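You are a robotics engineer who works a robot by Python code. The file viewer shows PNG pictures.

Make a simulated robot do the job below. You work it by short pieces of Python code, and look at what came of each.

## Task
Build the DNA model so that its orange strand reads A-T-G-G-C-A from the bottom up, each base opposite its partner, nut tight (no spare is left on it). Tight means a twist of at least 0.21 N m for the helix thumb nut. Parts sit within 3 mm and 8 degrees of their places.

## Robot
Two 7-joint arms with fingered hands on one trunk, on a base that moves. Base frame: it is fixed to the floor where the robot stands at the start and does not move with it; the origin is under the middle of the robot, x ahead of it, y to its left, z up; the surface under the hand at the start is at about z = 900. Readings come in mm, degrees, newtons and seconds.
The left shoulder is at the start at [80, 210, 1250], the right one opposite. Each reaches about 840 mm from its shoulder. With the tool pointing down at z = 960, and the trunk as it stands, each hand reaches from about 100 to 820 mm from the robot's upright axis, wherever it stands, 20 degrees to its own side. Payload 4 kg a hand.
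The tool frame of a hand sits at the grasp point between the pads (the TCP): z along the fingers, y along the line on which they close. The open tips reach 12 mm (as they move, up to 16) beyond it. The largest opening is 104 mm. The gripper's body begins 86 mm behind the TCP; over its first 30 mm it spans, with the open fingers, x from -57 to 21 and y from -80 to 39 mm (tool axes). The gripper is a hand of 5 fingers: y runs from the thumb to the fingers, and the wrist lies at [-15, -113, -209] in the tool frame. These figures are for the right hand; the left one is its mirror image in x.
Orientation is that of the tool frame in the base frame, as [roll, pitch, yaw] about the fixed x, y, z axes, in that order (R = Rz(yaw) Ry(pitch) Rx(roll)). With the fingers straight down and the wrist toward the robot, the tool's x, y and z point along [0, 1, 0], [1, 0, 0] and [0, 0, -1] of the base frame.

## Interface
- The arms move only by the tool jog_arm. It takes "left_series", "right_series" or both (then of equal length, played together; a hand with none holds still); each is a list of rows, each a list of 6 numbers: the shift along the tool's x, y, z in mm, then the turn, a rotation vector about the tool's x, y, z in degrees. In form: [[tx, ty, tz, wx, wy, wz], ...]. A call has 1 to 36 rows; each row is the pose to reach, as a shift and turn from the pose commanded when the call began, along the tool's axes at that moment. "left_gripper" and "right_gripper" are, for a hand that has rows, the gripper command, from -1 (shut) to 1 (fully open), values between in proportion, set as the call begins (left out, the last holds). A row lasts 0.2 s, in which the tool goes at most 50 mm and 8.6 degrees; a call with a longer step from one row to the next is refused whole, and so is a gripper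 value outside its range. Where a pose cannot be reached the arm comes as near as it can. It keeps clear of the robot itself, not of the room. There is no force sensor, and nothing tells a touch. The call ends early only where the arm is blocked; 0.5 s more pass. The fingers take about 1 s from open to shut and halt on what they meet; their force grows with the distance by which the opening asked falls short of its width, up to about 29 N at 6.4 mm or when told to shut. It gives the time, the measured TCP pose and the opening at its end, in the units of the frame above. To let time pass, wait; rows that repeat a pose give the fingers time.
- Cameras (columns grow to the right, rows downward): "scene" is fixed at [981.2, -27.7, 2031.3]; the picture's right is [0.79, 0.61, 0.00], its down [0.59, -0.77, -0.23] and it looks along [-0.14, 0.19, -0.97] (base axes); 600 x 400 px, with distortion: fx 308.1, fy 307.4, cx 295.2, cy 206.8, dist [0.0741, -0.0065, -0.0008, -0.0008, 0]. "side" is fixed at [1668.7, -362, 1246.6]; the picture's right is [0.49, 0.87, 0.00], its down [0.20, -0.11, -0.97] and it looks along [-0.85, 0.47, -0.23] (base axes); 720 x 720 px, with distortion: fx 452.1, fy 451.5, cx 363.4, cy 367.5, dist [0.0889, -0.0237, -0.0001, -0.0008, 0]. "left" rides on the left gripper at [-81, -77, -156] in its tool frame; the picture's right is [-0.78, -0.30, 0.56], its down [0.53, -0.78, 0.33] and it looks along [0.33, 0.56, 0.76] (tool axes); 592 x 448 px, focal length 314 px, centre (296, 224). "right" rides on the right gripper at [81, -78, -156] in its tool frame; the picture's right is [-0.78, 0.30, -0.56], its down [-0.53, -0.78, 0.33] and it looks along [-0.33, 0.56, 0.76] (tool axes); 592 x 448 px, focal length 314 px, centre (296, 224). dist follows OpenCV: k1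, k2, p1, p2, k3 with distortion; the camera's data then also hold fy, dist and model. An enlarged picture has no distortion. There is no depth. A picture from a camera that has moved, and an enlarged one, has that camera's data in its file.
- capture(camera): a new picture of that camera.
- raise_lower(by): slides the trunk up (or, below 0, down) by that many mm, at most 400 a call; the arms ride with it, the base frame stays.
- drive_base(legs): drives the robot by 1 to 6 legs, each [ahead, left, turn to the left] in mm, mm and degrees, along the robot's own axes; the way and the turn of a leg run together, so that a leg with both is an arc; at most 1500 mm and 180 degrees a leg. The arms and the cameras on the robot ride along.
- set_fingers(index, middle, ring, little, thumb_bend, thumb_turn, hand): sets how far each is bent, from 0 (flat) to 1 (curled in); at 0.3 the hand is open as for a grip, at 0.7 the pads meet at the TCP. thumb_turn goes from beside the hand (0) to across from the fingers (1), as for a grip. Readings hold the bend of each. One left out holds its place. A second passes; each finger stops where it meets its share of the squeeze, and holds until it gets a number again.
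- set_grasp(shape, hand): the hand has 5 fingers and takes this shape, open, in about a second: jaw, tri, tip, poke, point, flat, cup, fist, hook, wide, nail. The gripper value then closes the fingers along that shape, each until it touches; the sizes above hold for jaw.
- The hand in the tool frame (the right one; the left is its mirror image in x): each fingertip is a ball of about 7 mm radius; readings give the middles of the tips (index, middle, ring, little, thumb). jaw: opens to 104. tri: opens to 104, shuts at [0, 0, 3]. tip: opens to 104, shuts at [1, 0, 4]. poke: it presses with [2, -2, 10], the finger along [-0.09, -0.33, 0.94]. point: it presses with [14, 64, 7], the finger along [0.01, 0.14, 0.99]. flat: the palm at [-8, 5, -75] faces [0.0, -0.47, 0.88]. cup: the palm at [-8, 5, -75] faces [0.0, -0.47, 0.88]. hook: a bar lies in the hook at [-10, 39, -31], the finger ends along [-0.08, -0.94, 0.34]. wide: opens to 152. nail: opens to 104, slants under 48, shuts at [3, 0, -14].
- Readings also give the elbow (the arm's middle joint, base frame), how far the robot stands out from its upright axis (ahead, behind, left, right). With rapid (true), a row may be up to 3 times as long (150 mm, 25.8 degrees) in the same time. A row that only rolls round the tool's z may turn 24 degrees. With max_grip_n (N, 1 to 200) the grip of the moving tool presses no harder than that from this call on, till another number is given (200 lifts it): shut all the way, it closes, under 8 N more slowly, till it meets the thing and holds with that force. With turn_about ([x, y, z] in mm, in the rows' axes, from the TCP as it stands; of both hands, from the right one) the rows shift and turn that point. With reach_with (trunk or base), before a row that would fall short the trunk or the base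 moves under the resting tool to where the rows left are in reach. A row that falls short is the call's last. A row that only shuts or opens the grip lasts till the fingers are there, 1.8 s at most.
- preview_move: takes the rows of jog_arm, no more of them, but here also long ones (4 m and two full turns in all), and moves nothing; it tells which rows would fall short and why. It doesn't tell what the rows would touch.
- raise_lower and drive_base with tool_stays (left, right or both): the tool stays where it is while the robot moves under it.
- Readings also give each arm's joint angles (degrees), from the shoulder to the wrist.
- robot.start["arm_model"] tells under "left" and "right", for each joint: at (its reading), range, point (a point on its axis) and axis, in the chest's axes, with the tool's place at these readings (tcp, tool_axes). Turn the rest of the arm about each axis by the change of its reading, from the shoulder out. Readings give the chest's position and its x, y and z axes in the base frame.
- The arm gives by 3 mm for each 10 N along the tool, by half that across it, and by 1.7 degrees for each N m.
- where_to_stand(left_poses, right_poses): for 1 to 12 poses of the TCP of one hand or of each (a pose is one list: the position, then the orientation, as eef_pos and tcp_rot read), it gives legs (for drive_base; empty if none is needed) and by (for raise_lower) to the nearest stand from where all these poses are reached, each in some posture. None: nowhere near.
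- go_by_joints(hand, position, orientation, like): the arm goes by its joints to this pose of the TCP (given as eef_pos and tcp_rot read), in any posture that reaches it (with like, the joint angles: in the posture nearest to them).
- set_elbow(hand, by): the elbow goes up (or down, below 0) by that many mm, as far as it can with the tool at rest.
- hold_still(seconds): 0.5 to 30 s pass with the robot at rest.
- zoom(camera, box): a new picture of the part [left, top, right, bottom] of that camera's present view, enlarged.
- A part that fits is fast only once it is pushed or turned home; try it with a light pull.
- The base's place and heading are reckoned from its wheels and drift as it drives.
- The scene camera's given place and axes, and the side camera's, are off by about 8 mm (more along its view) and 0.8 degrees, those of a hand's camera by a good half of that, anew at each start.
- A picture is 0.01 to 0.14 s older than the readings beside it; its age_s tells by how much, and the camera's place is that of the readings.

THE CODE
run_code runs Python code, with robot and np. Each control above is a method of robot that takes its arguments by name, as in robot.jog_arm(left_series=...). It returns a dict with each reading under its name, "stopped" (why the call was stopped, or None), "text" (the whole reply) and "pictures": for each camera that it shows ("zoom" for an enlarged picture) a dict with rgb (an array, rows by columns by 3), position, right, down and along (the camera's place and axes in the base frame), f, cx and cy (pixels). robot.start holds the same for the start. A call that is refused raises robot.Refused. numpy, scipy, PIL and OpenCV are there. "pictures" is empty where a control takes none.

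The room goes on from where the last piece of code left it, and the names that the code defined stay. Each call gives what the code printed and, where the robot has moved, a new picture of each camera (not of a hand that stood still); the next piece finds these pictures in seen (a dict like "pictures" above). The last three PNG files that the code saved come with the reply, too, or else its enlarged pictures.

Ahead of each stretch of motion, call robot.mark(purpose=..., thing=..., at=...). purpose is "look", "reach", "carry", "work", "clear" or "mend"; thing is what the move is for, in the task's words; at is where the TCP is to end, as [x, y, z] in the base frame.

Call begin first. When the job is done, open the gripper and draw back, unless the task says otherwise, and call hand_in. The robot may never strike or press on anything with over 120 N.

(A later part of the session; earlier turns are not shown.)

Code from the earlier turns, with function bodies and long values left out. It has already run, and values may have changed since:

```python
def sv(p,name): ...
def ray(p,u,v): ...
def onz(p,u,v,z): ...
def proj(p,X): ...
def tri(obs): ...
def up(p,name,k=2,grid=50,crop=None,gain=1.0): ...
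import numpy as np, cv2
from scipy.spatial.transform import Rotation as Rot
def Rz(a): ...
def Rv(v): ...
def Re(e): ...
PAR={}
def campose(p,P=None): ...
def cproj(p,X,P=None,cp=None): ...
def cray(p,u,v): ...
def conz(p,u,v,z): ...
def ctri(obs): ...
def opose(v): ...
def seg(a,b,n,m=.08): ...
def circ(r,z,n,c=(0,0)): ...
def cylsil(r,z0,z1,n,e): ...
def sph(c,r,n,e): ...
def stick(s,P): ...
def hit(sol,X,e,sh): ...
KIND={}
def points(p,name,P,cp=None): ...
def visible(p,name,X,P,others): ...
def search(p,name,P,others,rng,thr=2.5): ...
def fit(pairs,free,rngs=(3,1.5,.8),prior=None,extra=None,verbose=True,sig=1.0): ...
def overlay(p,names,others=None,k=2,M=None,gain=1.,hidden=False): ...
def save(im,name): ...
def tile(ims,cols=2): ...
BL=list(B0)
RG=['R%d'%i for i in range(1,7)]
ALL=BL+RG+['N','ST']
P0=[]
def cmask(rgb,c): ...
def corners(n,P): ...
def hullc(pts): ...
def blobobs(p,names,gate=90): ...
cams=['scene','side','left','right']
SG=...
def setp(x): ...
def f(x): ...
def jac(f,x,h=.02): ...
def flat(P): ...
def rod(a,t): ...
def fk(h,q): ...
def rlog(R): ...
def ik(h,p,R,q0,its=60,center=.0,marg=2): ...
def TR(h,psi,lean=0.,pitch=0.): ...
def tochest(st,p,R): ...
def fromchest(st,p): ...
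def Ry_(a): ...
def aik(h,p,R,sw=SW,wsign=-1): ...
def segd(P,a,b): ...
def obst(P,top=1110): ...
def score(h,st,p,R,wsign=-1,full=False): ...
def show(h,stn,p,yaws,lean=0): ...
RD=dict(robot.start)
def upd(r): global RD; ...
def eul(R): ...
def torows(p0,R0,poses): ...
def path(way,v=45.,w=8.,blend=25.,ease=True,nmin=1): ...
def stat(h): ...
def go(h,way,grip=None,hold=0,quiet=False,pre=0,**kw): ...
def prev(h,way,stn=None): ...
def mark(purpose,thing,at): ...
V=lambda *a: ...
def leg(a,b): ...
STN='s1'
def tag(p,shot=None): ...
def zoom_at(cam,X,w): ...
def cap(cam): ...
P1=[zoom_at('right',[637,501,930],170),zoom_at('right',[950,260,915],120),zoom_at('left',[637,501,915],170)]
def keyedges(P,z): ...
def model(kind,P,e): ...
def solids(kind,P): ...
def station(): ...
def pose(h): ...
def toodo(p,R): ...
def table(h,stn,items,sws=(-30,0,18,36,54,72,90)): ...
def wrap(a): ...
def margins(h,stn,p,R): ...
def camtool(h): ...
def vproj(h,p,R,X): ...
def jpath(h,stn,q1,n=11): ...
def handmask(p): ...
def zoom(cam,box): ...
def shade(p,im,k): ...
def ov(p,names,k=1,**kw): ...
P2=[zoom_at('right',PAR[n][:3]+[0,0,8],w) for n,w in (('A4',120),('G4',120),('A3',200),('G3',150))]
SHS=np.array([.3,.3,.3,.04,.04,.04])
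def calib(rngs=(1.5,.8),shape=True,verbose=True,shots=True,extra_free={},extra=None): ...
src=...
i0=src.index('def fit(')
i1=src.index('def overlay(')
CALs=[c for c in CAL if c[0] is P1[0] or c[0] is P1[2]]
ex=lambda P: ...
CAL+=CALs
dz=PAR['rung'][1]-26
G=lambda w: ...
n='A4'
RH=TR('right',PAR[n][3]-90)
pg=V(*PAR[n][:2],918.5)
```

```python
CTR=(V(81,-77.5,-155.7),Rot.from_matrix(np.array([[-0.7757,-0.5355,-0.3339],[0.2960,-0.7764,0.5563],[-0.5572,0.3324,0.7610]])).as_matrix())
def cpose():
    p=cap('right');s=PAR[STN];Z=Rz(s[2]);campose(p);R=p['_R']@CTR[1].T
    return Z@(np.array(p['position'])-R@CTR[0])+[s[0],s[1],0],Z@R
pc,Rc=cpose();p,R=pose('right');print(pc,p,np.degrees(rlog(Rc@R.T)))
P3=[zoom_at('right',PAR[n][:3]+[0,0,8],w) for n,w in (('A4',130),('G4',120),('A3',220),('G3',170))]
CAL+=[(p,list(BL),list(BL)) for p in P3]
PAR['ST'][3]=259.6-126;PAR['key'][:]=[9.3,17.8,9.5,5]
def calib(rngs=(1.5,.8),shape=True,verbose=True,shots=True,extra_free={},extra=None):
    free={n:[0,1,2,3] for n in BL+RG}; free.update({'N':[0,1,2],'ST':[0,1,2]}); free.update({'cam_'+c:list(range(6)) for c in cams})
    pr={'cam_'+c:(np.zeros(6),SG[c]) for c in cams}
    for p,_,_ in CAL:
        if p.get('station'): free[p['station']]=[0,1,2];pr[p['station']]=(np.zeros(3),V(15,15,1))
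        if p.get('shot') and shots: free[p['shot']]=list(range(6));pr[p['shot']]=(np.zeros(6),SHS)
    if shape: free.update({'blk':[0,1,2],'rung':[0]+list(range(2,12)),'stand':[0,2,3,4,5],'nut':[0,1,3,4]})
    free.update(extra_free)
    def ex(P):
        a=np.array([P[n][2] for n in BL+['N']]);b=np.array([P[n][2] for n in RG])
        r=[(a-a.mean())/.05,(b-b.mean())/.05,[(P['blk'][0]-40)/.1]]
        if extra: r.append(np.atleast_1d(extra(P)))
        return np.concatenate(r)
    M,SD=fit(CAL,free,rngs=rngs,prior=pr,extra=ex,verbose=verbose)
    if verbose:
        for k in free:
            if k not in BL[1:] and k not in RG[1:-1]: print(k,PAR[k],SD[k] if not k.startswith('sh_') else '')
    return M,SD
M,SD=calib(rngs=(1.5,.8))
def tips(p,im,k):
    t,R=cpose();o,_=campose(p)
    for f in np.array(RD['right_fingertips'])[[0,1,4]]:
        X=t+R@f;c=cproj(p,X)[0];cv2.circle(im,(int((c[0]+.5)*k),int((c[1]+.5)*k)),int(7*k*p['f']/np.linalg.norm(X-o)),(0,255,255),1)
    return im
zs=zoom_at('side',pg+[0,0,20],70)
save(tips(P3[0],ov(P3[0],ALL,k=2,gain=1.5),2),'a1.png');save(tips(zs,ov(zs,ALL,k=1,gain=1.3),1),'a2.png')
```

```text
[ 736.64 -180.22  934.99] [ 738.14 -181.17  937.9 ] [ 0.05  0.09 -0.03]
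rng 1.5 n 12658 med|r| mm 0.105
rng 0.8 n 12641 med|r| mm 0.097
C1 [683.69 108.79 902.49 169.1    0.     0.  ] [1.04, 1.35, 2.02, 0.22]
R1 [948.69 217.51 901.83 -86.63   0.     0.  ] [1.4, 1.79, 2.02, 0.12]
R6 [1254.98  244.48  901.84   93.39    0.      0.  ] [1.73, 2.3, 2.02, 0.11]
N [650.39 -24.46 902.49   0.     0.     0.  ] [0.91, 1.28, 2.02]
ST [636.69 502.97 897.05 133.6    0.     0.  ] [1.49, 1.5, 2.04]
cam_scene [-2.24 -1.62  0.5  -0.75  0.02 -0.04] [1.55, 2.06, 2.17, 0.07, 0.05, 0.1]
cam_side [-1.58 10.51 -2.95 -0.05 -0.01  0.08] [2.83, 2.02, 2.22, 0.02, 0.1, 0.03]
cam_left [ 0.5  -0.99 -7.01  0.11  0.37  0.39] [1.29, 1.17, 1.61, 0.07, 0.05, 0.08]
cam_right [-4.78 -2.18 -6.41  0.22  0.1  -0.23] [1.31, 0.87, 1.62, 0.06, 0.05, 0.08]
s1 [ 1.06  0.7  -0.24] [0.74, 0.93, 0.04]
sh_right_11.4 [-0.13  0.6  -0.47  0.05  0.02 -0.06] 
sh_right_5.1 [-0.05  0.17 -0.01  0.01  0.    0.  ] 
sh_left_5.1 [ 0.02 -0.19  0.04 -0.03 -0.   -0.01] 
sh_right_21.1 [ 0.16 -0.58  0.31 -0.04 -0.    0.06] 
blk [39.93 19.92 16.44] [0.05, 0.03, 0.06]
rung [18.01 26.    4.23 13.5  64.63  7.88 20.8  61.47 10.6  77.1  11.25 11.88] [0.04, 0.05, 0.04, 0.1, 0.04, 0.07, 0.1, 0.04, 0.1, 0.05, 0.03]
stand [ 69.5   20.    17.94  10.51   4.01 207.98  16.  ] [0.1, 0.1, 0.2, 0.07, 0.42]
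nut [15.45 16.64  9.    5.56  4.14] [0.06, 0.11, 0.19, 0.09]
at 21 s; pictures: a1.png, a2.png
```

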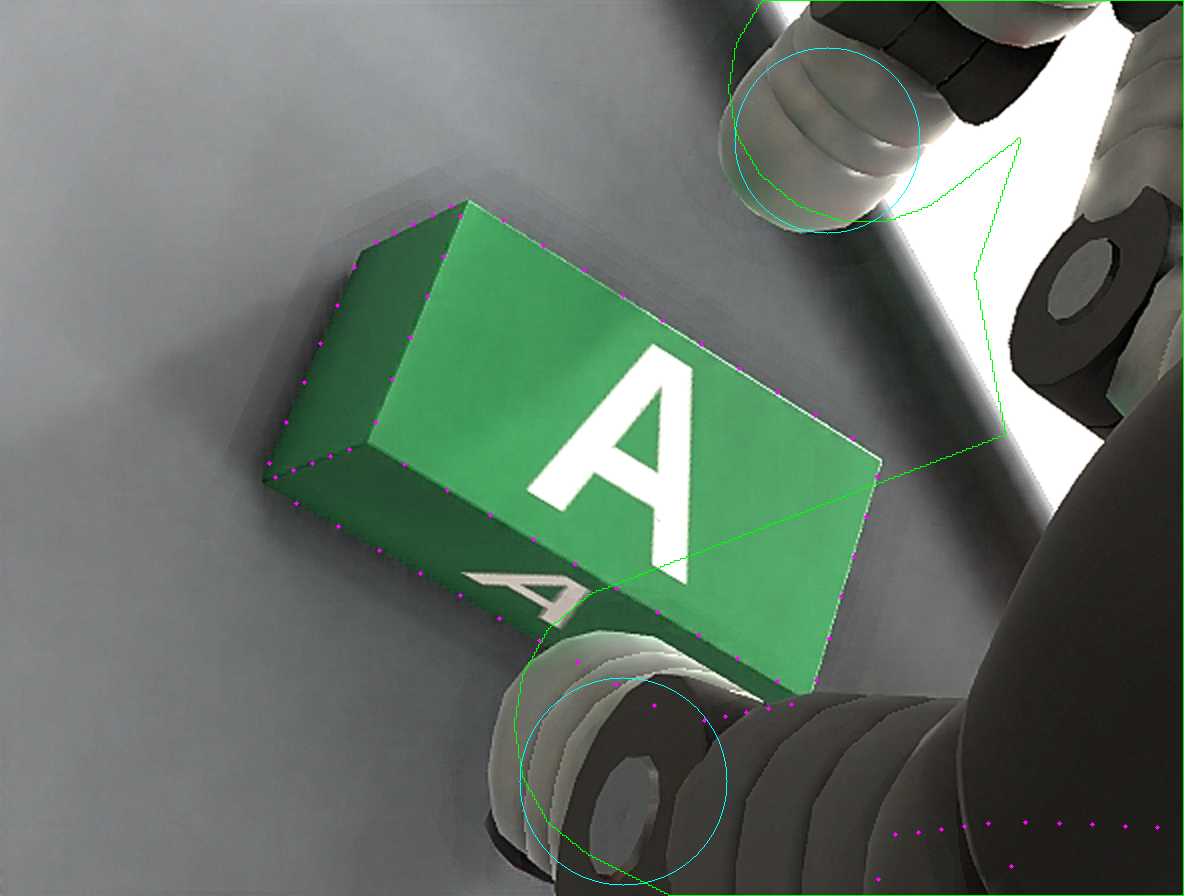

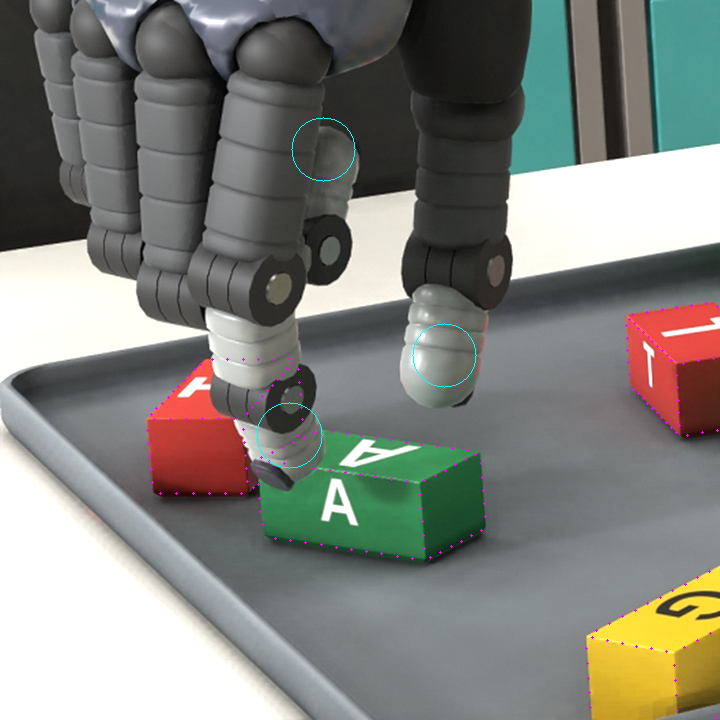

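```python
r=upd(robot.hold_still(seconds=0.5));print(RD['right_eef_pos'],RD['right_tcp_rot'],RD['right_fingertips'],RD['right_width'],cap('right')['position'],P3[0]['position'])
zp=lambda P:(P['ST'][2]-900.3)/.2
M,SD=calib(rngs=(1.2,.8),extra=zp)
print(cpose()[0],pose('right')[0],PAR['A4'])
save(tips(P3[0],ov(P3[0],ALL,k=1,gain=1.5),1),'a1.png');save(tips(zs,ov(zs,ALL,k=1,gain=1.3),1),'a2.png')
```

```text
[738.6, -178.9, 937.9] [179.9, 0.1, 40.4] [[-0.3, 24.5, 4.0], [-9.3, -3.4, -46.9], [-25.0, -7.3, -55.0], [-35.6, -9.5, -61.3], [-0.3, -25.4, 2.7]] 31.3 [ 748.9  -66.3 1090.5] [ 748.9  -66.2 1090.5]
rng 1.2 n 12680 med|r| mm 0.097
rng 0.8 n 12658 med|r| mm 0.094
C1 [683.3  108.66 905.65 169.11   0.     0.  ] [1.02, 1.35, 0.3, 0.22]
R1 [948.11 217.4  904.99 -86.61   0.     0.  ] [1.36, 1.79, 0.29, 0.12]
R6 [1254.23  244.42  905.     93.41    0.      0.  ] [1.68, 2.3, 0.3, 0.11]
N [650.05 -24.52 905.65   0.     0.     0.  ] [0.89, 1.28, 0.3]
ST [636.23 502.59 900.27 133.6    0.     0.  ] [1.48, 1.49, 0.2]
cam_scene [-2.63 -2.47 -1.89 -0.74  0.02 -0.06] [1.53, 1.98, 1.46, 0.07, 0.05, 0.1]
cam_side [-1.66  7.43 -2.75 -0.04 -0.02  0.08] [2.83, 0.53, 2.21, 0.02, 0.1, 0.03]
cam_left [-0.81 -1.92 -9.44  0.11  0.37  0.38] [0.89, 1.03, 0.49, 0.07, 0.05, 0.08]
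cam_right [-3.09 -2.89 -8.71  0.23  0.09 -0.24] [0.78, 0.7, 0.56, 0.06, 0.05, 0.08]
s1 [ 0.9   0.33 -0.22] [0.73, 0.93, 0.04]
sh_right_11.4 [-0.12  0.62 -0.43  0.05  0.01 -0.07] 
sh_right_5.1 [-0.05  0.17 -0.01  0.01  0.    0.  ] 
sh_left_5.1 [ 0.02 -0.18  0.04 -0.03 -0.01 -0.01] 
sh_right_21.1 [ 0.15 -0.6   0.34 -0.05 -0.01  0.07] 
blk [39.91 19.91 16.44] [0.05, 0.03, 0.06]
rung [18.   26.    4.23 13.49 64.6   7.89 20.79 61.44 10.6  77.06 11.25 11.87] [0.04, 0.05, 0.04, 0.1, 0.04, 0.07, 0.1, 0.04, 0.1, 0.05, 0.03]
stand [ 69.46  20.    17.92  10.46   4.01 207.84  16.  ] [0.1, 0.1, 0.2, 0.07, 0.42]
nut [15.44 16.63  9.    5.55  4.13] [0.06, 0.11, 0.19, 0.09]
[ 737.26 -180.53  934.99] [ 738.81 -181.4   937.9 ] [ 737.48 -181.28  905.65   40.18    0.      0.  ]
at 22 s; pictures: scene, side, a1.png, a2.png
```

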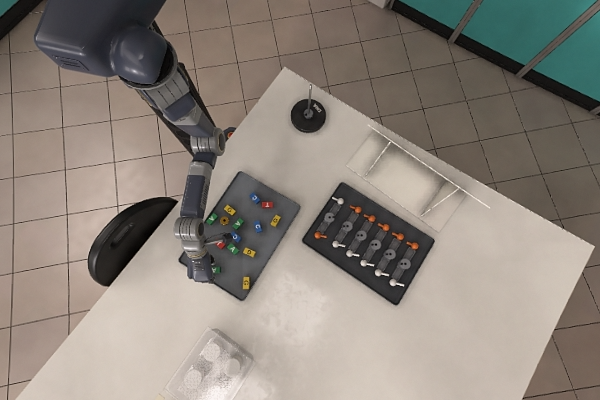

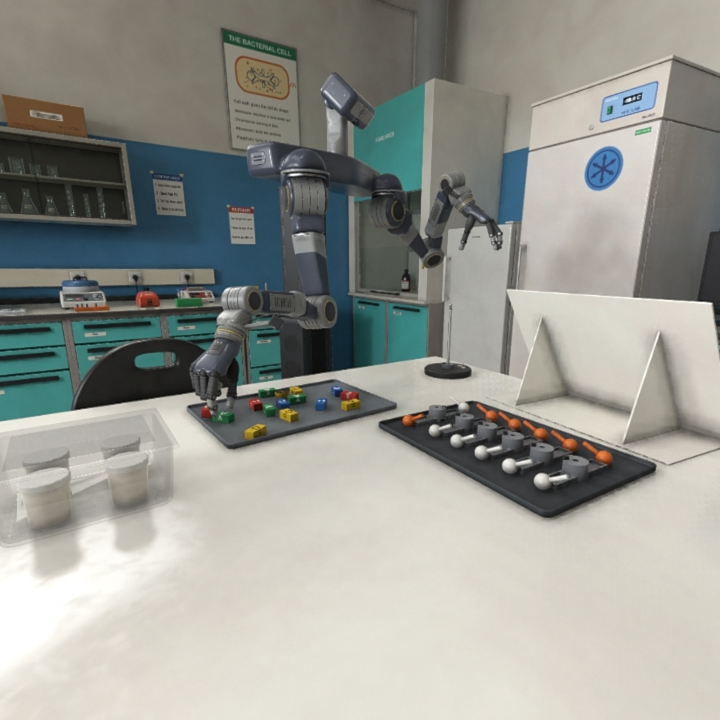

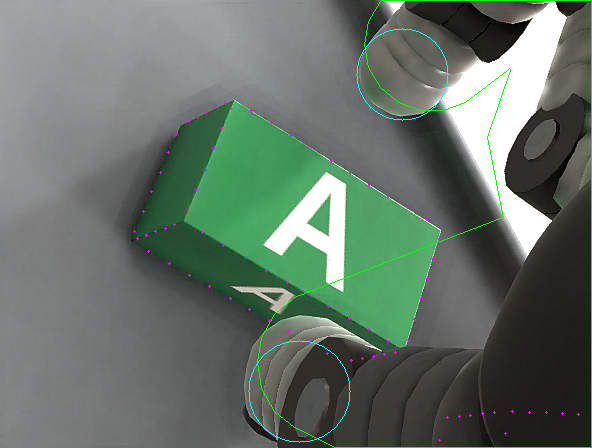

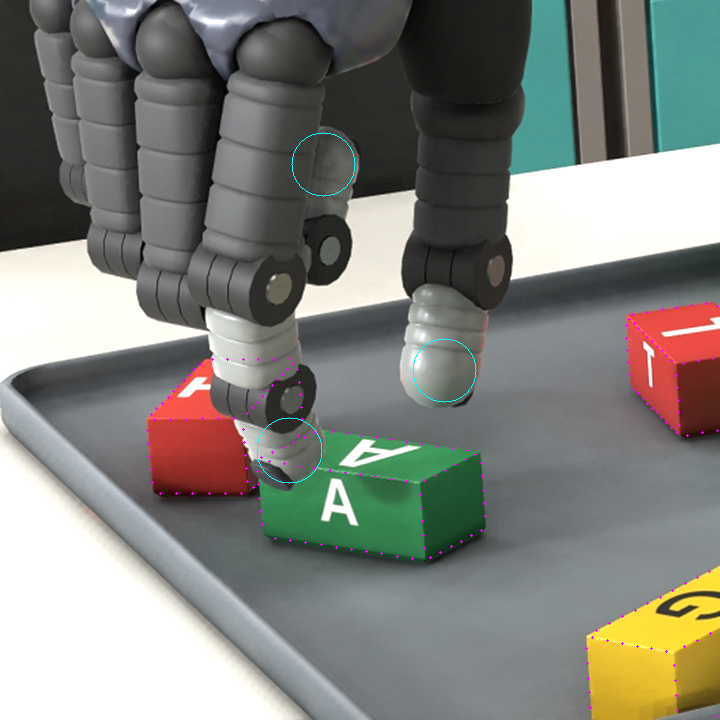

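```python
SHS=np.array([.7,.7,.7,.1,.1,.1])
EST={}
_pose0=pose
def shotpose(p):
    s=PAR[STN];Z=Rz(s[2]);campose(p);k=PAR[p['shot']];R=Rv(k[3:])@p['_R']@CTR[1].T
    return Z@(np.array(p['position'])+k[:3]-R@CTR[0])+[s[0],s[1],0],Z@R
def pose(h):
    if h=='right' and EST.get('t')==RD['t']: return EST['p'].copy(),EST['R'].copy()
    return _pose0(h)
def setest(p): 
    EST['p'],EST['R']=shotpose(p);EST['t']=RD['t']
CMD={}
def go(h,way,grip=None,hold=0,quiet=False,pre=0,**kw):
    jk={k:kw.pop(k) for k in ('max_grip_n','reach_with') if k in kw}
    p0,R0=pose(h);ps=[(p0,R0)]*pre+(path([(p0,R0)]+list(way),**kw) if len(way) else []);ps+=[ps[-1]]*hold
    rows=torows(p0,R0,ps)
    if len(rows)>36: raise Exception('rows %d'%len(rows))
    a={h+'_series':rows,**jk}
    if grip is not None: a[h+'_gripper']=float(grip)
    r=upd(robot.jog_arm(**a));pe,Re_=ps[-1]
    p,R=_pose0(h);err=p-pe;ea=np.degrees(rlog(R@Re_.T))
    if h=='right' and not r.get('stopped') and np.linalg.norm(err)<5 and np.linalg.norm(ea)<1.2: EST.update(p=np.array(pe,float),R=Re_,t=RD['t'])
    if not quiet:
        stat(h);print('   rows',len(rows),'reading-target',err,ea)
        if 'short' in r['text']: print([l for l in r['text'].split('\n') if 'short' in l])
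    return r
setest(P3[0]);print(pose('right')[0])
pg=V(*PAR['A4'][:2],921);RH=TR('right',PAR['A4'][3]-90)
go('right',[(pg,RH)],v=9)
r=go('right',[],grip=-1,pre=1,max_grip_n=10);print(RD['right_fingertips'])
cap('right');pa=zoom_at('right',pg,110);zs=zoom_at('side',pg,70)
def tips(p,im,k):
    t,R=pose('right');o,_=campose(p)
    for f in np.array(RD['right_fingertips'])[[0,4]]:
        X=t+R@f;c=cproj(p,X)[0];cv2.circle(im,(int((c[0]+.5)*k),int((c[1]+.5)*k)),int(7*k*p['f']/np.linalg.norm(X-o)),(0,255,255),1)
    return im
save(tile([tips(pa,ov(pa,ALL,k=1,gain=1.5),1),tips(zs,ov(zs,ALL,k=1,gain=1.3),1)]),'a1.png')
```

```text
[ 737.6  -181.2   935.43]
right t 22.5 tcp [ 737.48 -181.28  921.  ] psi -49.8 w 31.3 q [ 38   8  45  88   0 -57  -8] elb [ 489  144 1091] chest [291.0, 286.5, 1390.1]
   rows 2 reading-target [0.63 0.08 2.4 ] [ 0.12 -0.29  0.1 ]
right t 24.0 tcp [ 737.48 -181.28  921.  ] psi -49.8 w 14.3 q [ 38   8  45  88  -1 -57  -8] elb [ 489  144 1091] chest [290.9, 286.5, 1390.1]
   rows 1 reading-target [1.53 0.78 0.7 ] [ 0.04 -0.36  0.1 ]
[[-0.9, 14.8, 4.2], [-9.1, -2.5, -53.2], [-25.6, -7.1, -61.5], [-35.8, -6.6, -66.6], [0.7, -15.6, 3.5]]
at 24 s; pictures: scene, right, side, a1.png
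```

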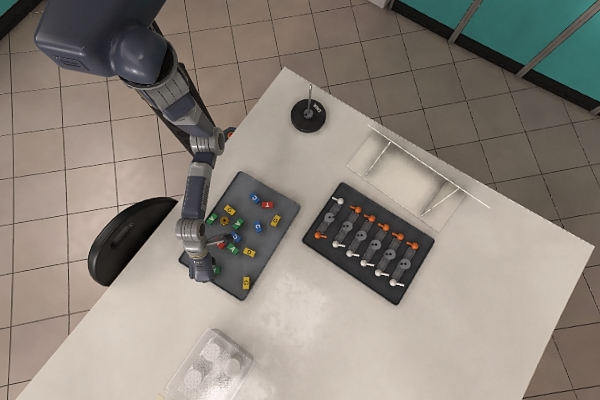

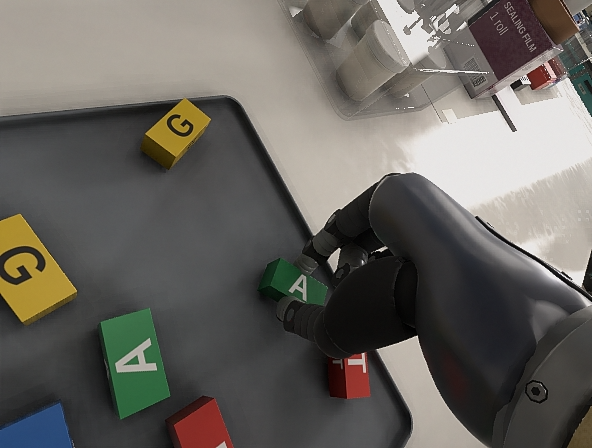

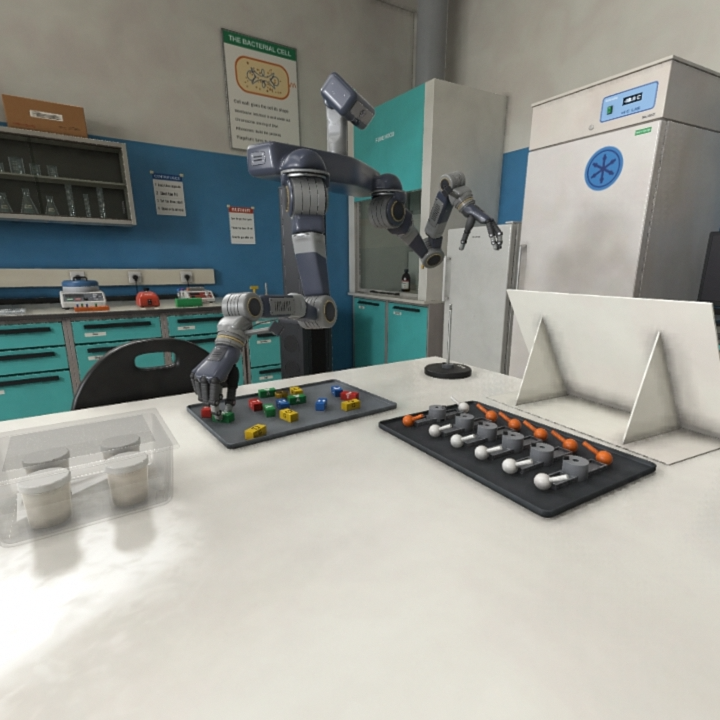

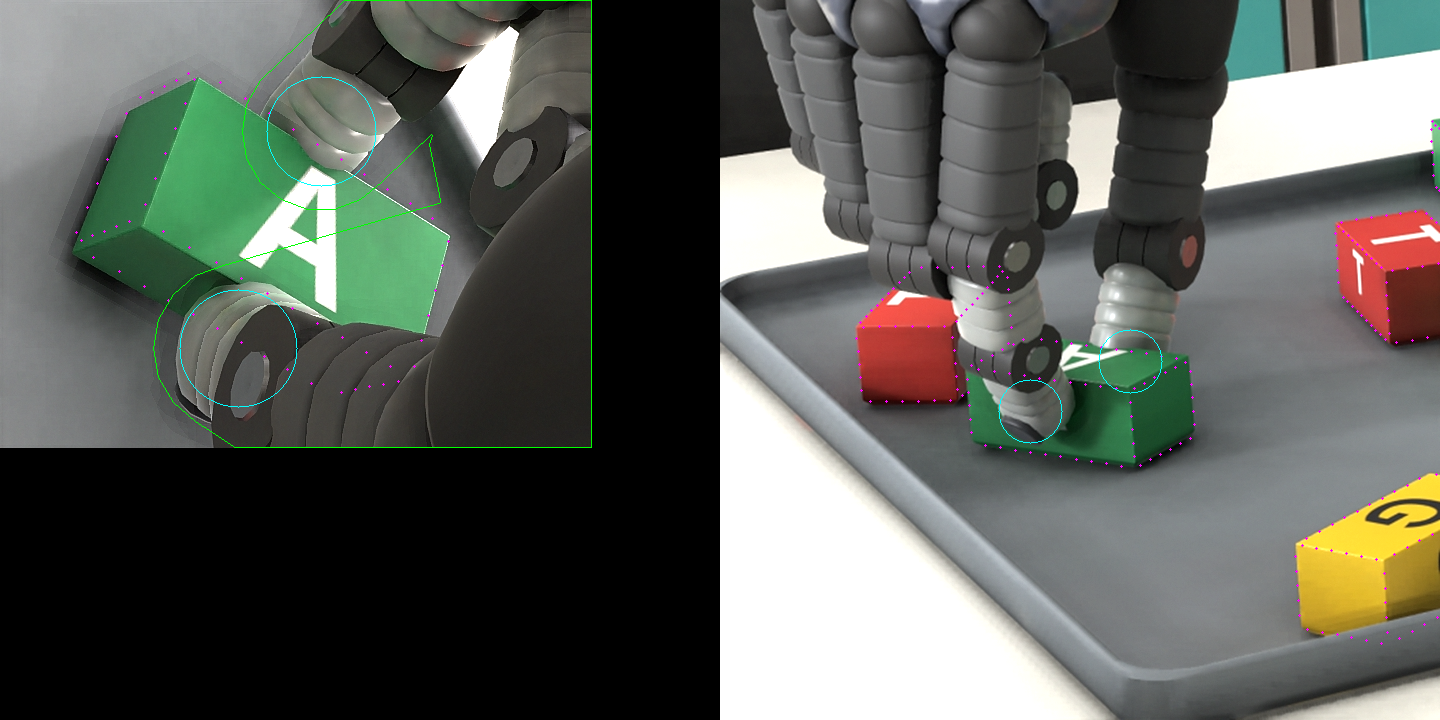

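```python
src=src.replace("""    if p.get('mask') is not None:
        i=np.where(ok)[0]""","""    if p.get('mask') is not None and KIND[name] not in('blk',):
        i=np.where(ok)[0]""").replace("""    w=np.clip(g1/(thr*3),.3,1)
""","""    w=np.clip(g1/(thr*3),.3,1)
    if KIND[name]=='blk':
        key='_c'+name[0]
        if key not in p: p[key]=cmask(p['rgb'],name[0])
        q=uv[idx]+n*off[:,None];a_,b_=[p[key][np.clip((q+n*s_)[:,1].round().astype(int),0,H-1),np.clip((q+n*s_)[:,0].round().astype(int),0,W-1)] for s_ in (3,-3)]
        good&=a_|b_
""")
i0=src.index('def search(');i1=src.index('def fit(');exec(src[i0:i1])
_m1=model
def model(kind,P,e):
    if kind!='blk': return _m1(kind,P,e)
    L,W,H=P['blk'];l,w=L/2,W/2;C=[(l,w),(-l,w),(-l,-w),(l,-w)];E=[]
    for i in range(4):
        a,b=C[i],C[(i+1)%4];n=18 if i%2==0 else 10
        E+=[seg([*a,H],[*b,H],n,.05),seg([*a,0],[*b,0],n,.05),seg([*a,0],[*a,H],8,.12)]
    return np.concatenate([a for a,b in E]),np.concatenate([b for a,b in E])
def topar(t,Q):
    z=Q[:,2];ax=np.cross([0,0,1.],z);s=np.linalg.norm(ax);rv=np.degrees(ax/s*np.arcsin(min(s,1))) if s>1e-9 else np.zeros(3)
    Y=Rv(rv).T@Q;return np.array([*t,np.degrees(np.arctan2(Y[1,0],Y[0,0])),rv[0],rv[1]])
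NOW={n:n for n in ALL}   # object -> current parameter name
def fork(n,tagname):
    m=n+'@'+tagname;PAR[m]=PAR[NOW[n]].copy();KIND[m]=KIND[n];NOW[n]=m;return m
def scene(): return list(NOW.values())
INH={}
def inhand(m):
    p,R=pose('right');t,Q=opose(PAR[m]);INH['t']=R.T@(t-p);INH['Q']=R.T@Q
    print('in hand',INH['t'],'axes',np.degrees(rlog(INH['Q'].T@np.diag([np.sign(INH['Q'][0,0]),-np.sign(INH['Q'][0,0]),-1]))))
def heldpar():
    p,R=pose('right');return topar(p+R@INH['t'],R@INH['Q'])
def tcpfor(par):
    t,Q=opose(par);R=Q@INH['Q'].T;return t-R@INH['t'],R
def seedshot(p):
    """set the shot correction so that the camera agrees with the estimated TCP pose"""
    t,R=pose('right');PAR[p['shot']][:]=0;t1,R1=shotpose(p);Z=Rz(PAR[STN][2])
    PAR[p['shot']][3:]=np.degrees(rlog(Z.T@R@R1.T@Z));t1,R1=shotpose(p);PAR[p['shot']][:3]=Z.T@(t-t1)
m=fork('A4','h');pb=zoom_at('right',PAR['A3'][:3],260);pc_=zoom_at('right',PAR['G4'][:3],120)
seedshot(pa);print('seed',PAR[pa['shot']])
st_=[n for n in BL if n!='A4']
M,SD=fit([(pb,st_,scene()),(pc_,st_,scene())],{pa['shot']:list(range(6))},rngs=(2,1,.6),prior={pa['shot']:(PAR[pa['shot']].copy(),SHS)});setest(pa);print(PAR[pa['shot']],SD,pose('right')[0])
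M,SD=fit([(pa,[m],scene()),(zs,[m],scene())],{m:list(range(6))},rngs=(2,1,.6));print(PAR[m],SD,PAR['A4']);inhand(m)
save(tile([ov(pa,scene(),k=1,gain=1.5),ov(zs,scene(),k=1,gain=1.3)]),'a1.png')
def pocket(r,s,z=0.):
    t,Q=opose(PAR[NOW[r]]);g=PAR['rung'];return t+Q@V(s*(g[6]+g[7])/2,0,4+z)
def blkat(r,s,z,psi=3.4):
    t=pocket(r,s,z);best=None
    for a in (0,180):
        par=np.array([*t,PAR[NOW[r]][3]+a,0,0]);p,R=tcpfor(par);d=R[:,1]@V(np.cos(np.radians(psi)),np.sin(np.radians(psi)),0)
        if best is None or d>best[0]: best=(d,p,R)
    return best[1],best[2]
p0,R0=pose('right');pt,Rt=blkat('R2',1,9)
way=[(p0+[0,0,50],R0,25),(pt+[0,0,45],Rt),(pt,Rt,18)];print(pt,eul(Rt));print(prev('right',[w[:2] for w in way]))
```

```text
seed [ 0.93 -0.47 -0.6  -0.21  0.3  -0.2 ]
rng 2 n 266 med|r| mm 0.11
rng 1 n 259 med|r| mm 0.028
rng 0.6 n 260 med|r| mm 0.022
[ 1.46  0.09  0.74 -0.2   0.18 -0.16] {'sh_right_24.0': [0.2, 0.22, 0.13, 0.08, 0.06, 0.02]} [ 738.41 -180.71  922.29]
rng 2 n 157 med|r| mm 0.101
rng 1 n 153 med|r| mm 0.074
rng 0.6 n 147 med|r| mm 0.056
[ 737.23 -181.39  906.5    40.55    0.52    0.28] {'A4@h': [0.07, 0.07, 0.06, 0.19, 0.25, 0.25]} [ 737.48 -181.28  905.65   40.18    0.      0.  ]
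in hand [-1.37 -0.26 15.79] axes [-0.65  0.03 -0.33]
[1016.19  273.02  933.81] [179.35   0.02  93.08]
every row is in reach
right fingertips at the last pose, as now bent (base frame): [[1028.0, 275.0, 932.0], [1011.0, 265.0, 989.0], [1008.0, 249.0, 997.0], [1009.0, 238.0, 1003.0], [999.0, 274.0, 933.0]]
at 24 s; pictures: scene, side, a1.png
```

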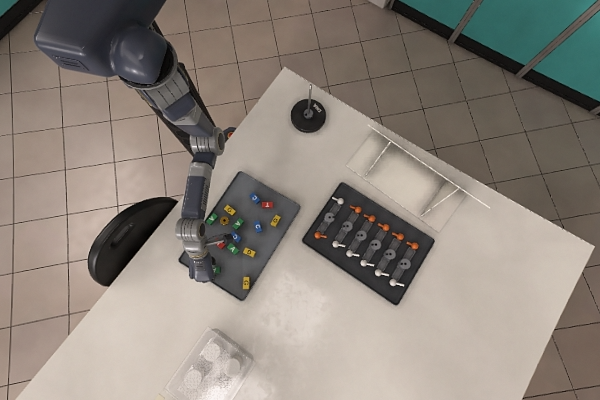

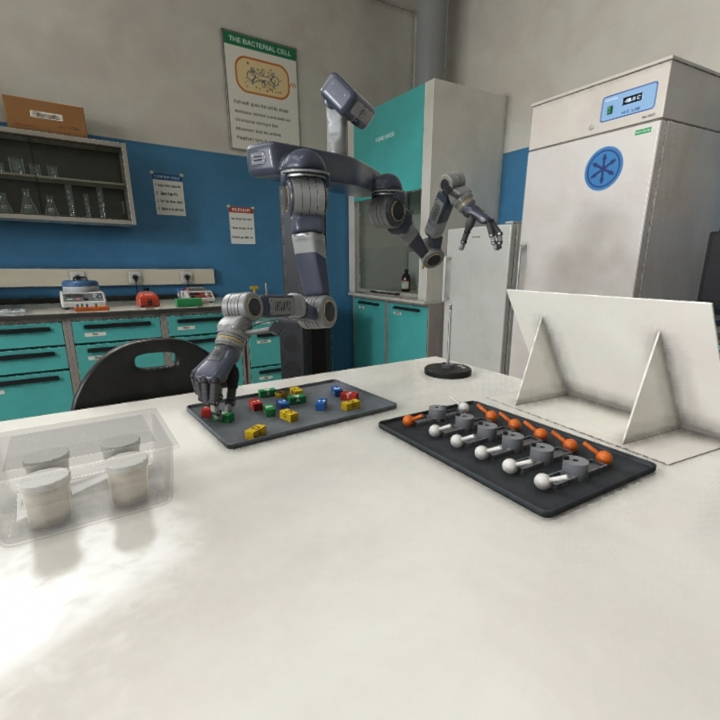

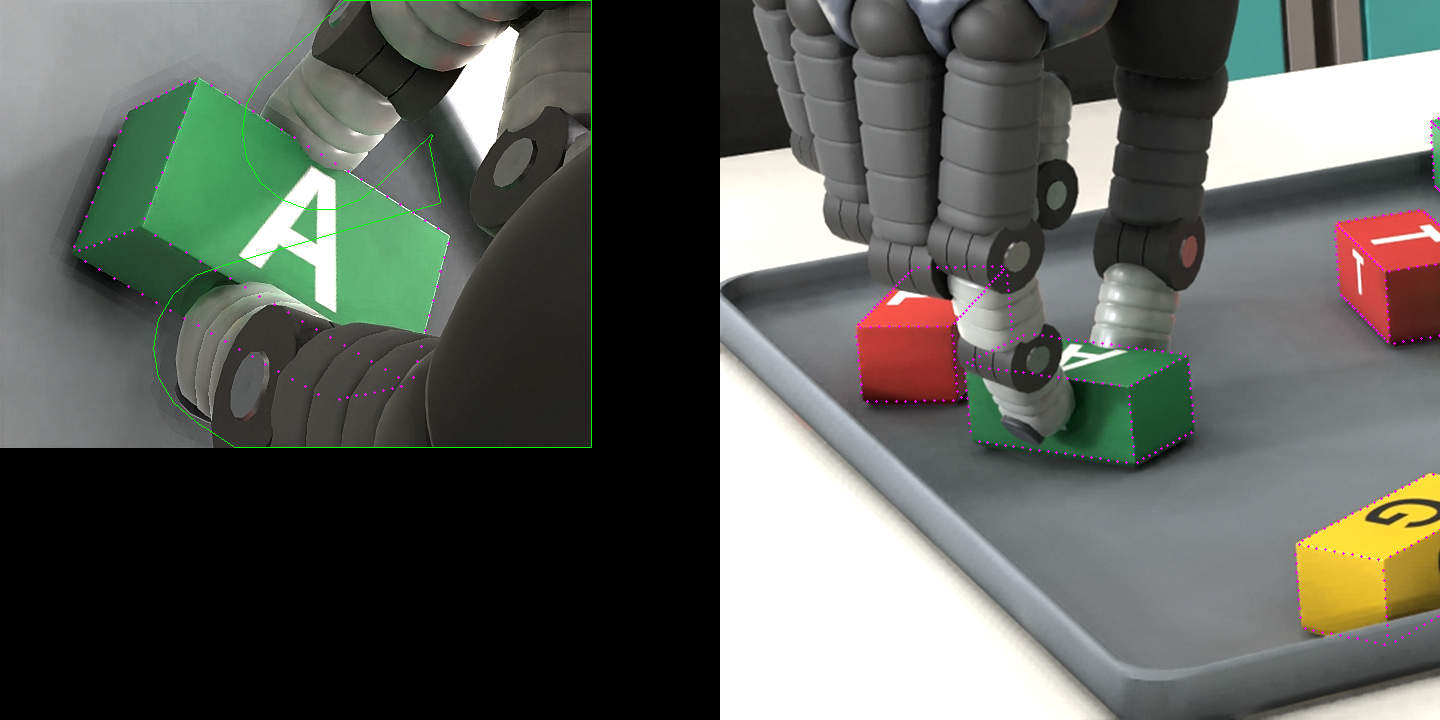

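```python
mark('carry','base A into the orange pocket of the first rung to be stacked',pt-[0,0,9])
go('right',way)
def look(m,r,rngs=(3,1.5,.8,.5),show=True,side=True):
    """fit the shot on the rungs, and the held base, at the pocket"""
    cap('right');PAR[m]=heldpar();X=PAR[m][:3]
    pa=zoom_at('right',X+[0,0,4],150);pb=zoom_at('right',PAR[NOW[r]][:3]*.3+X*.7,330);seedshot(pa);k=pa['shot']
    zs=zoom_at('side',X+[0,0,5],110)
    return pa,pb,zs
pa,pb,zs=look(m,'R2')
save(tile([ov(pa,scene(),k=1,gain=1.5),ov(pb,scene(),k=1,gain=1.5),ov(zs,scene(),k=1,gain=1.3)],3),'a1.png')
```

```text
right t 28.6 tcp [1016.19  273.02  933.81] psi 3.1 w 14.4 q [  6  36  14  54 -14 -51  10] elb [ 602  199 1133] chest [292.6, 287.5, 1390.2]
   rows 18 reading-target [ 0.25 -1.69  2.59] [ 0.22  0.06 -0.2 ]
at 29 s; pictures: scene, right, side
```

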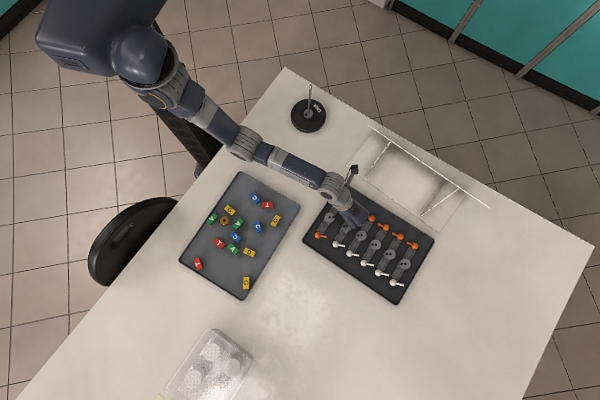

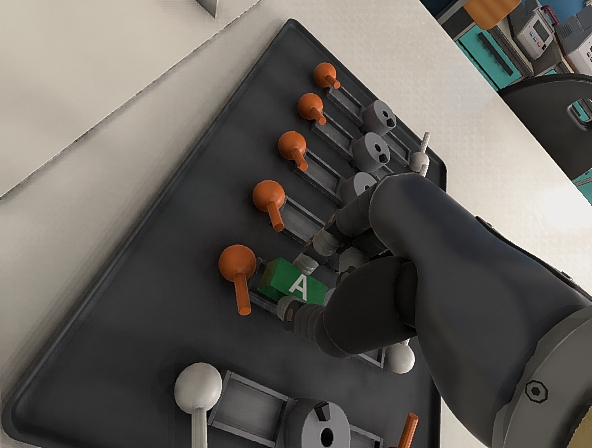

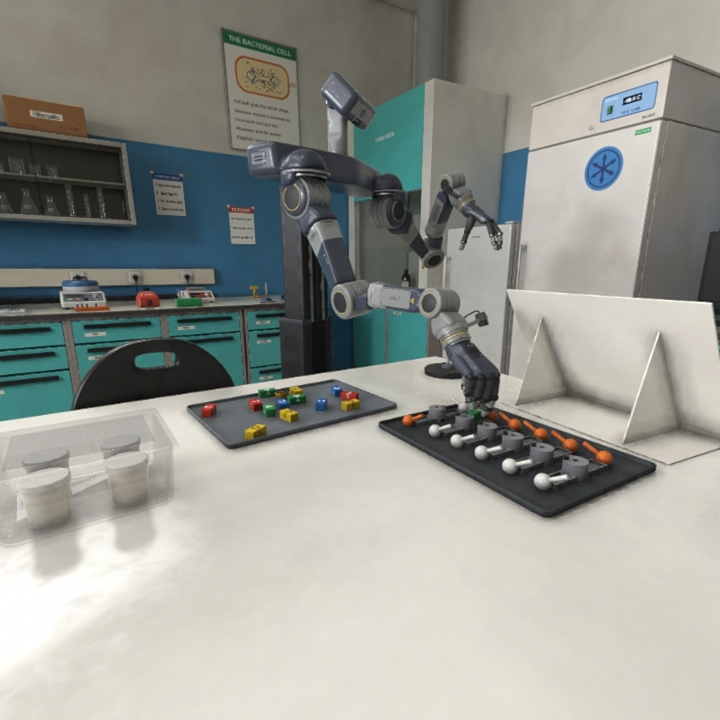

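```python
NS=[0]
def show(*ims,cols=None):
    NS[0]+=1;save(tile(list(ims),cols or len(ims)),'v%03d.png'%NS[0])
pd=zoom_at('right',PAR['R1'][:3]+[0,50,10],220);pe=zoom_at('right',PAR['R5'][:3]+[0,30,10],200)
k=pa['shot'];sd0=PAR[k].copy();RGn=[NOW[r] for r in RG]
M,SD=fit([(p,RGn,scene()) for p in (pa,pb,pd,pe)],{k:list(range(6))},rngs=(3,1.5,.8,.5),prior={k:(sd0,SHS*2)});print(sd0,PAR[k],SD);setest(pa);print(pose('right')[0],pt)
PAR[m]=heldpar();h0=PAR[m].copy()
M,SD=fit([(pa,[m],scene()),(zs,[m],scene())],{m:list(range(6))},rngs=(1.5,.8,.5));print(h0,PAR[m],SD);inhand(m)
print('pocket',pocket('R2',1),PAR['R2'])
show(ov(pa,scene(),k=2,gain=1.8));show(ov(pb,scene(),gain=1.8),ov(pd,scene(),gain=1.8),ov(zs,scene(),gain=1.3)[100:548])
```

```text
rng 3 n 747 med|r| mm 0.258
rng 1.5 n 794 med|r| mm 0.076
rng 0.8 n 792 med|r| mm 0.067
rng 0.5 n 792 med|r| mm 0.066
[-1.46  2.35 -2.82 -0.24 -0.23  0.2 ] [-1.44  0.12 -0.62 -0.02  0.   -0.03] {'sh_right_28.6': [0.1, 0.2, 0.15, 0.05, 0.03, 0.02]}
[1015.27  271.05  935.38] [1016.19  273.02  933.81]
rng 1.5 n 114 med|r| mm 0.104
rng 0.8 n 114 med|r| mm 0.083
rng 0.5 n 113 med|r| mm 0.062
[1015.19  269.74  919.58   93.18    0.22    0.23] [1015.42  269.93  919.52   93.02    0.25    0.36] {'A4@h': [0.12, 0.16, 0.12, 0.23, 0.38, 0.44]}
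in hand [-1.19 -0.02 15.86] axes [-0.78  0.06 -0.17]
pocket [1016.18  271.65  909.01] [1018.63  230.6   905.01   93.41    0.      0.  ]
at 29 s; pictures: v001.png
```

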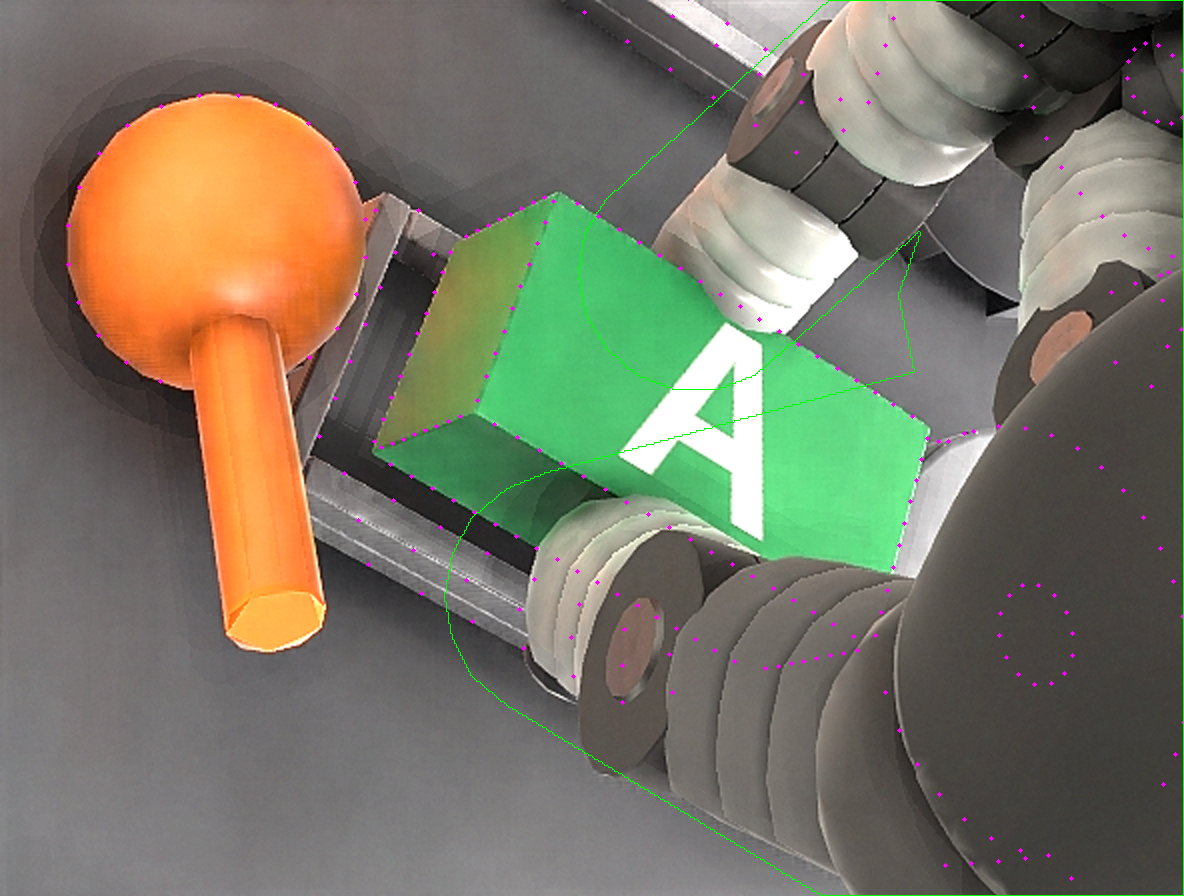

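```python
CAL+=[(p,list(RGn),scene()) for p in (pa,pb,pd,pe)];NOW['A4']=m
hold_=m
def newheld(n):
    NS[0]+=1;return fork(n,'h%d'%NS[0])
def measure(n,r,s,pic=False,first=False):
    m=newheld(n);cap('right');PAR[m]=heldpar();X=PAR[m][:3]
    pa=zoom_at('right',X+[0,0,4],150);pb=zoom_at('right',X+[20,10,0],330);pd=zoom_at('right',X+[-55,0,0],260);zs=zoom_at('side',X+[0,0,5],110)
    seedshot(pa);k=pa['shot'];sd0=PAR[k].copy();RGn=[NOW[q] for q in RG if q in ONTRAY]
    fit([(p,RGn,scene()) for p in (pa,pb,pd)],{k:list(range(6))},rngs=(3,1.5,.8,.5) if first else (1.5,.8,.5),prior={k:(sd0,SHS*2)},verbose=False);e0=pose('right')[0];setest(pa)
    PAR[m]=heldpar();h0=PAR[m].copy()
    M,SD=fit([(pa,[m],scene()),(zs,[m],scene())],{m:list(range(6))},rngs=(1.5,.8,.5),prior={m:(h0,V(.5,.5,.5,1,1,1))},verbose=False);inhand(m)
    d=(PAR[m][:3]-pocket(r,s))@Rz(PAR[NOW[r]][3])
    print('tcp est change',pose('right')[0]-e0,'| base-pocket along,across,up',d,'yaw %.2f'%((PAR[m][3]-PAR[NOW[r]][3]+90)%180-90),'tilt',PAR[m][4:],'n',sum(len(x['idx']) for x in M))
    if pic: show(ov(pa,scene(),gain=1.8),ov(zs,scene(),gain=1.3)[136:584])
    return d,(pa,pb,pd,zs)
ONTRAY=list(RG)
pt,Rt=blkat('R2',1,5.0)
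go('right',[(pt,Rt)],v=4,hold=0)
d,ps=measure('A4','R2',1,True)
```

```text
right t 29.3 tcp [1015.92  272.84  929.87] psi 3.2 w 14.4 q [  5  35  14  53 -14 -50  10] elb [ 600  197 1133] chest [292.6, 287.5, 1390.2]
   rows 2 reading-target [1.03 0.9  2.13] [-0.03 -0.32  0.04]
in hand [-1.21 -0.14 15.63] axes [-0.69  0.1  -0.07]
tcp est change [-0.2   0.91  1.13] | base-pocket along,across,up [0.92 0.19 6.35] yaw 0.04 tilt [ 0.13 -0.34] n 105
at 29 s; pictures: scene, right, side, v004.png
```

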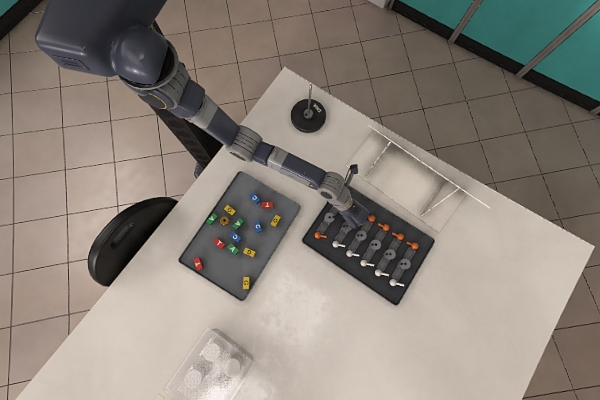

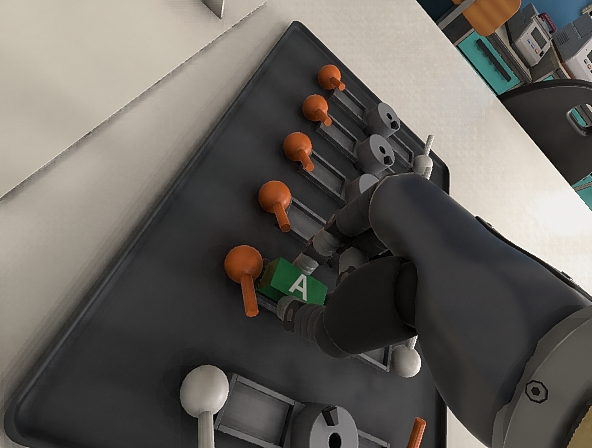

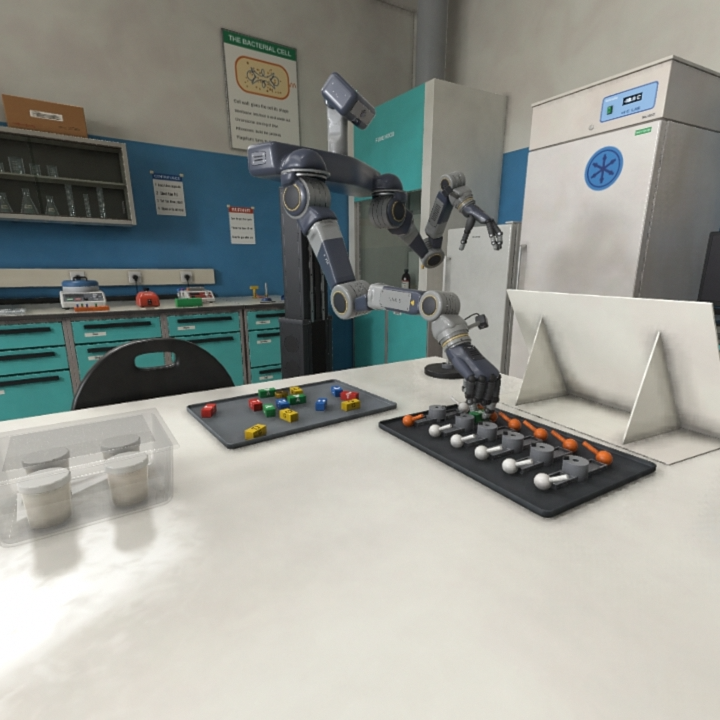

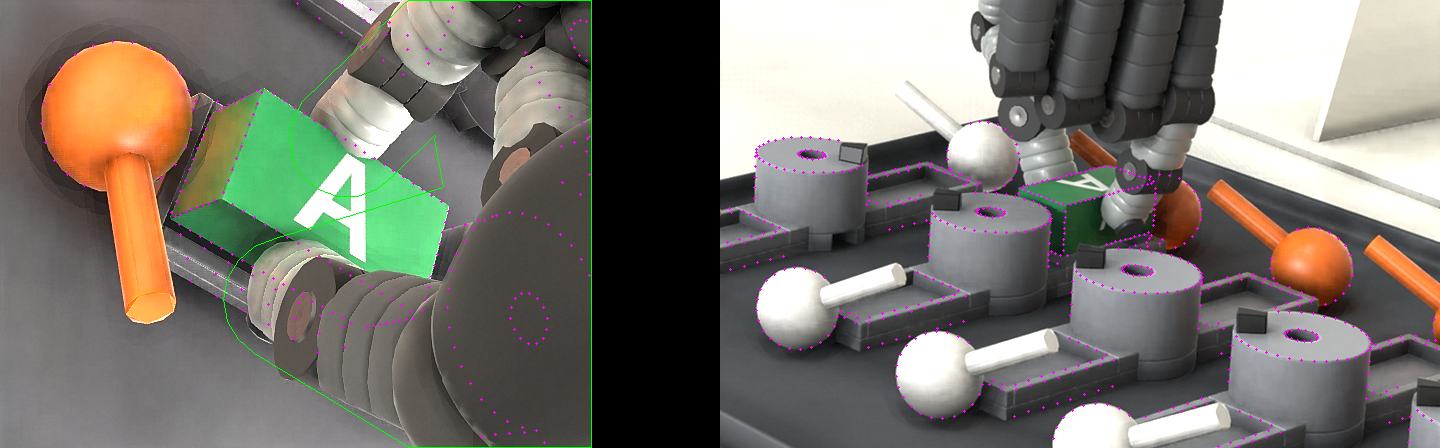

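```python
print(ps[0]['position'],ps[0]['age_s'],ps[1]['position'],ps[2]['position'])
d,ps=measure('A4','R2',1,False);print(ps[0]['position'])
print(pose('right')[0],RD['right_joint angles'])
```

```text
[ 929.2  353.  1085.8] 0.023 [ 929.2  353.  1085.8] [ 929.2  353.  1085.8]
in hand [-1.17 -0.15 15.59] axes [-0.72  0.12 -0.08]
tcp est change [-0.01 -0.03 -0.04] | base-pocket along,across,up [0.94 0.21 6.35] yaw 0.06 tilt [ 0.18 -0.33] n 106
[ 929.2  353.  1085.8]
[1015.71  273.72  930.95] [5.3, 35.2, 13.5, 53.0, -13.7, -49.6, 9.7]
at 29 s; pictures: 137_zoom.png, 138_zoom.png, 139_zoom.png
```

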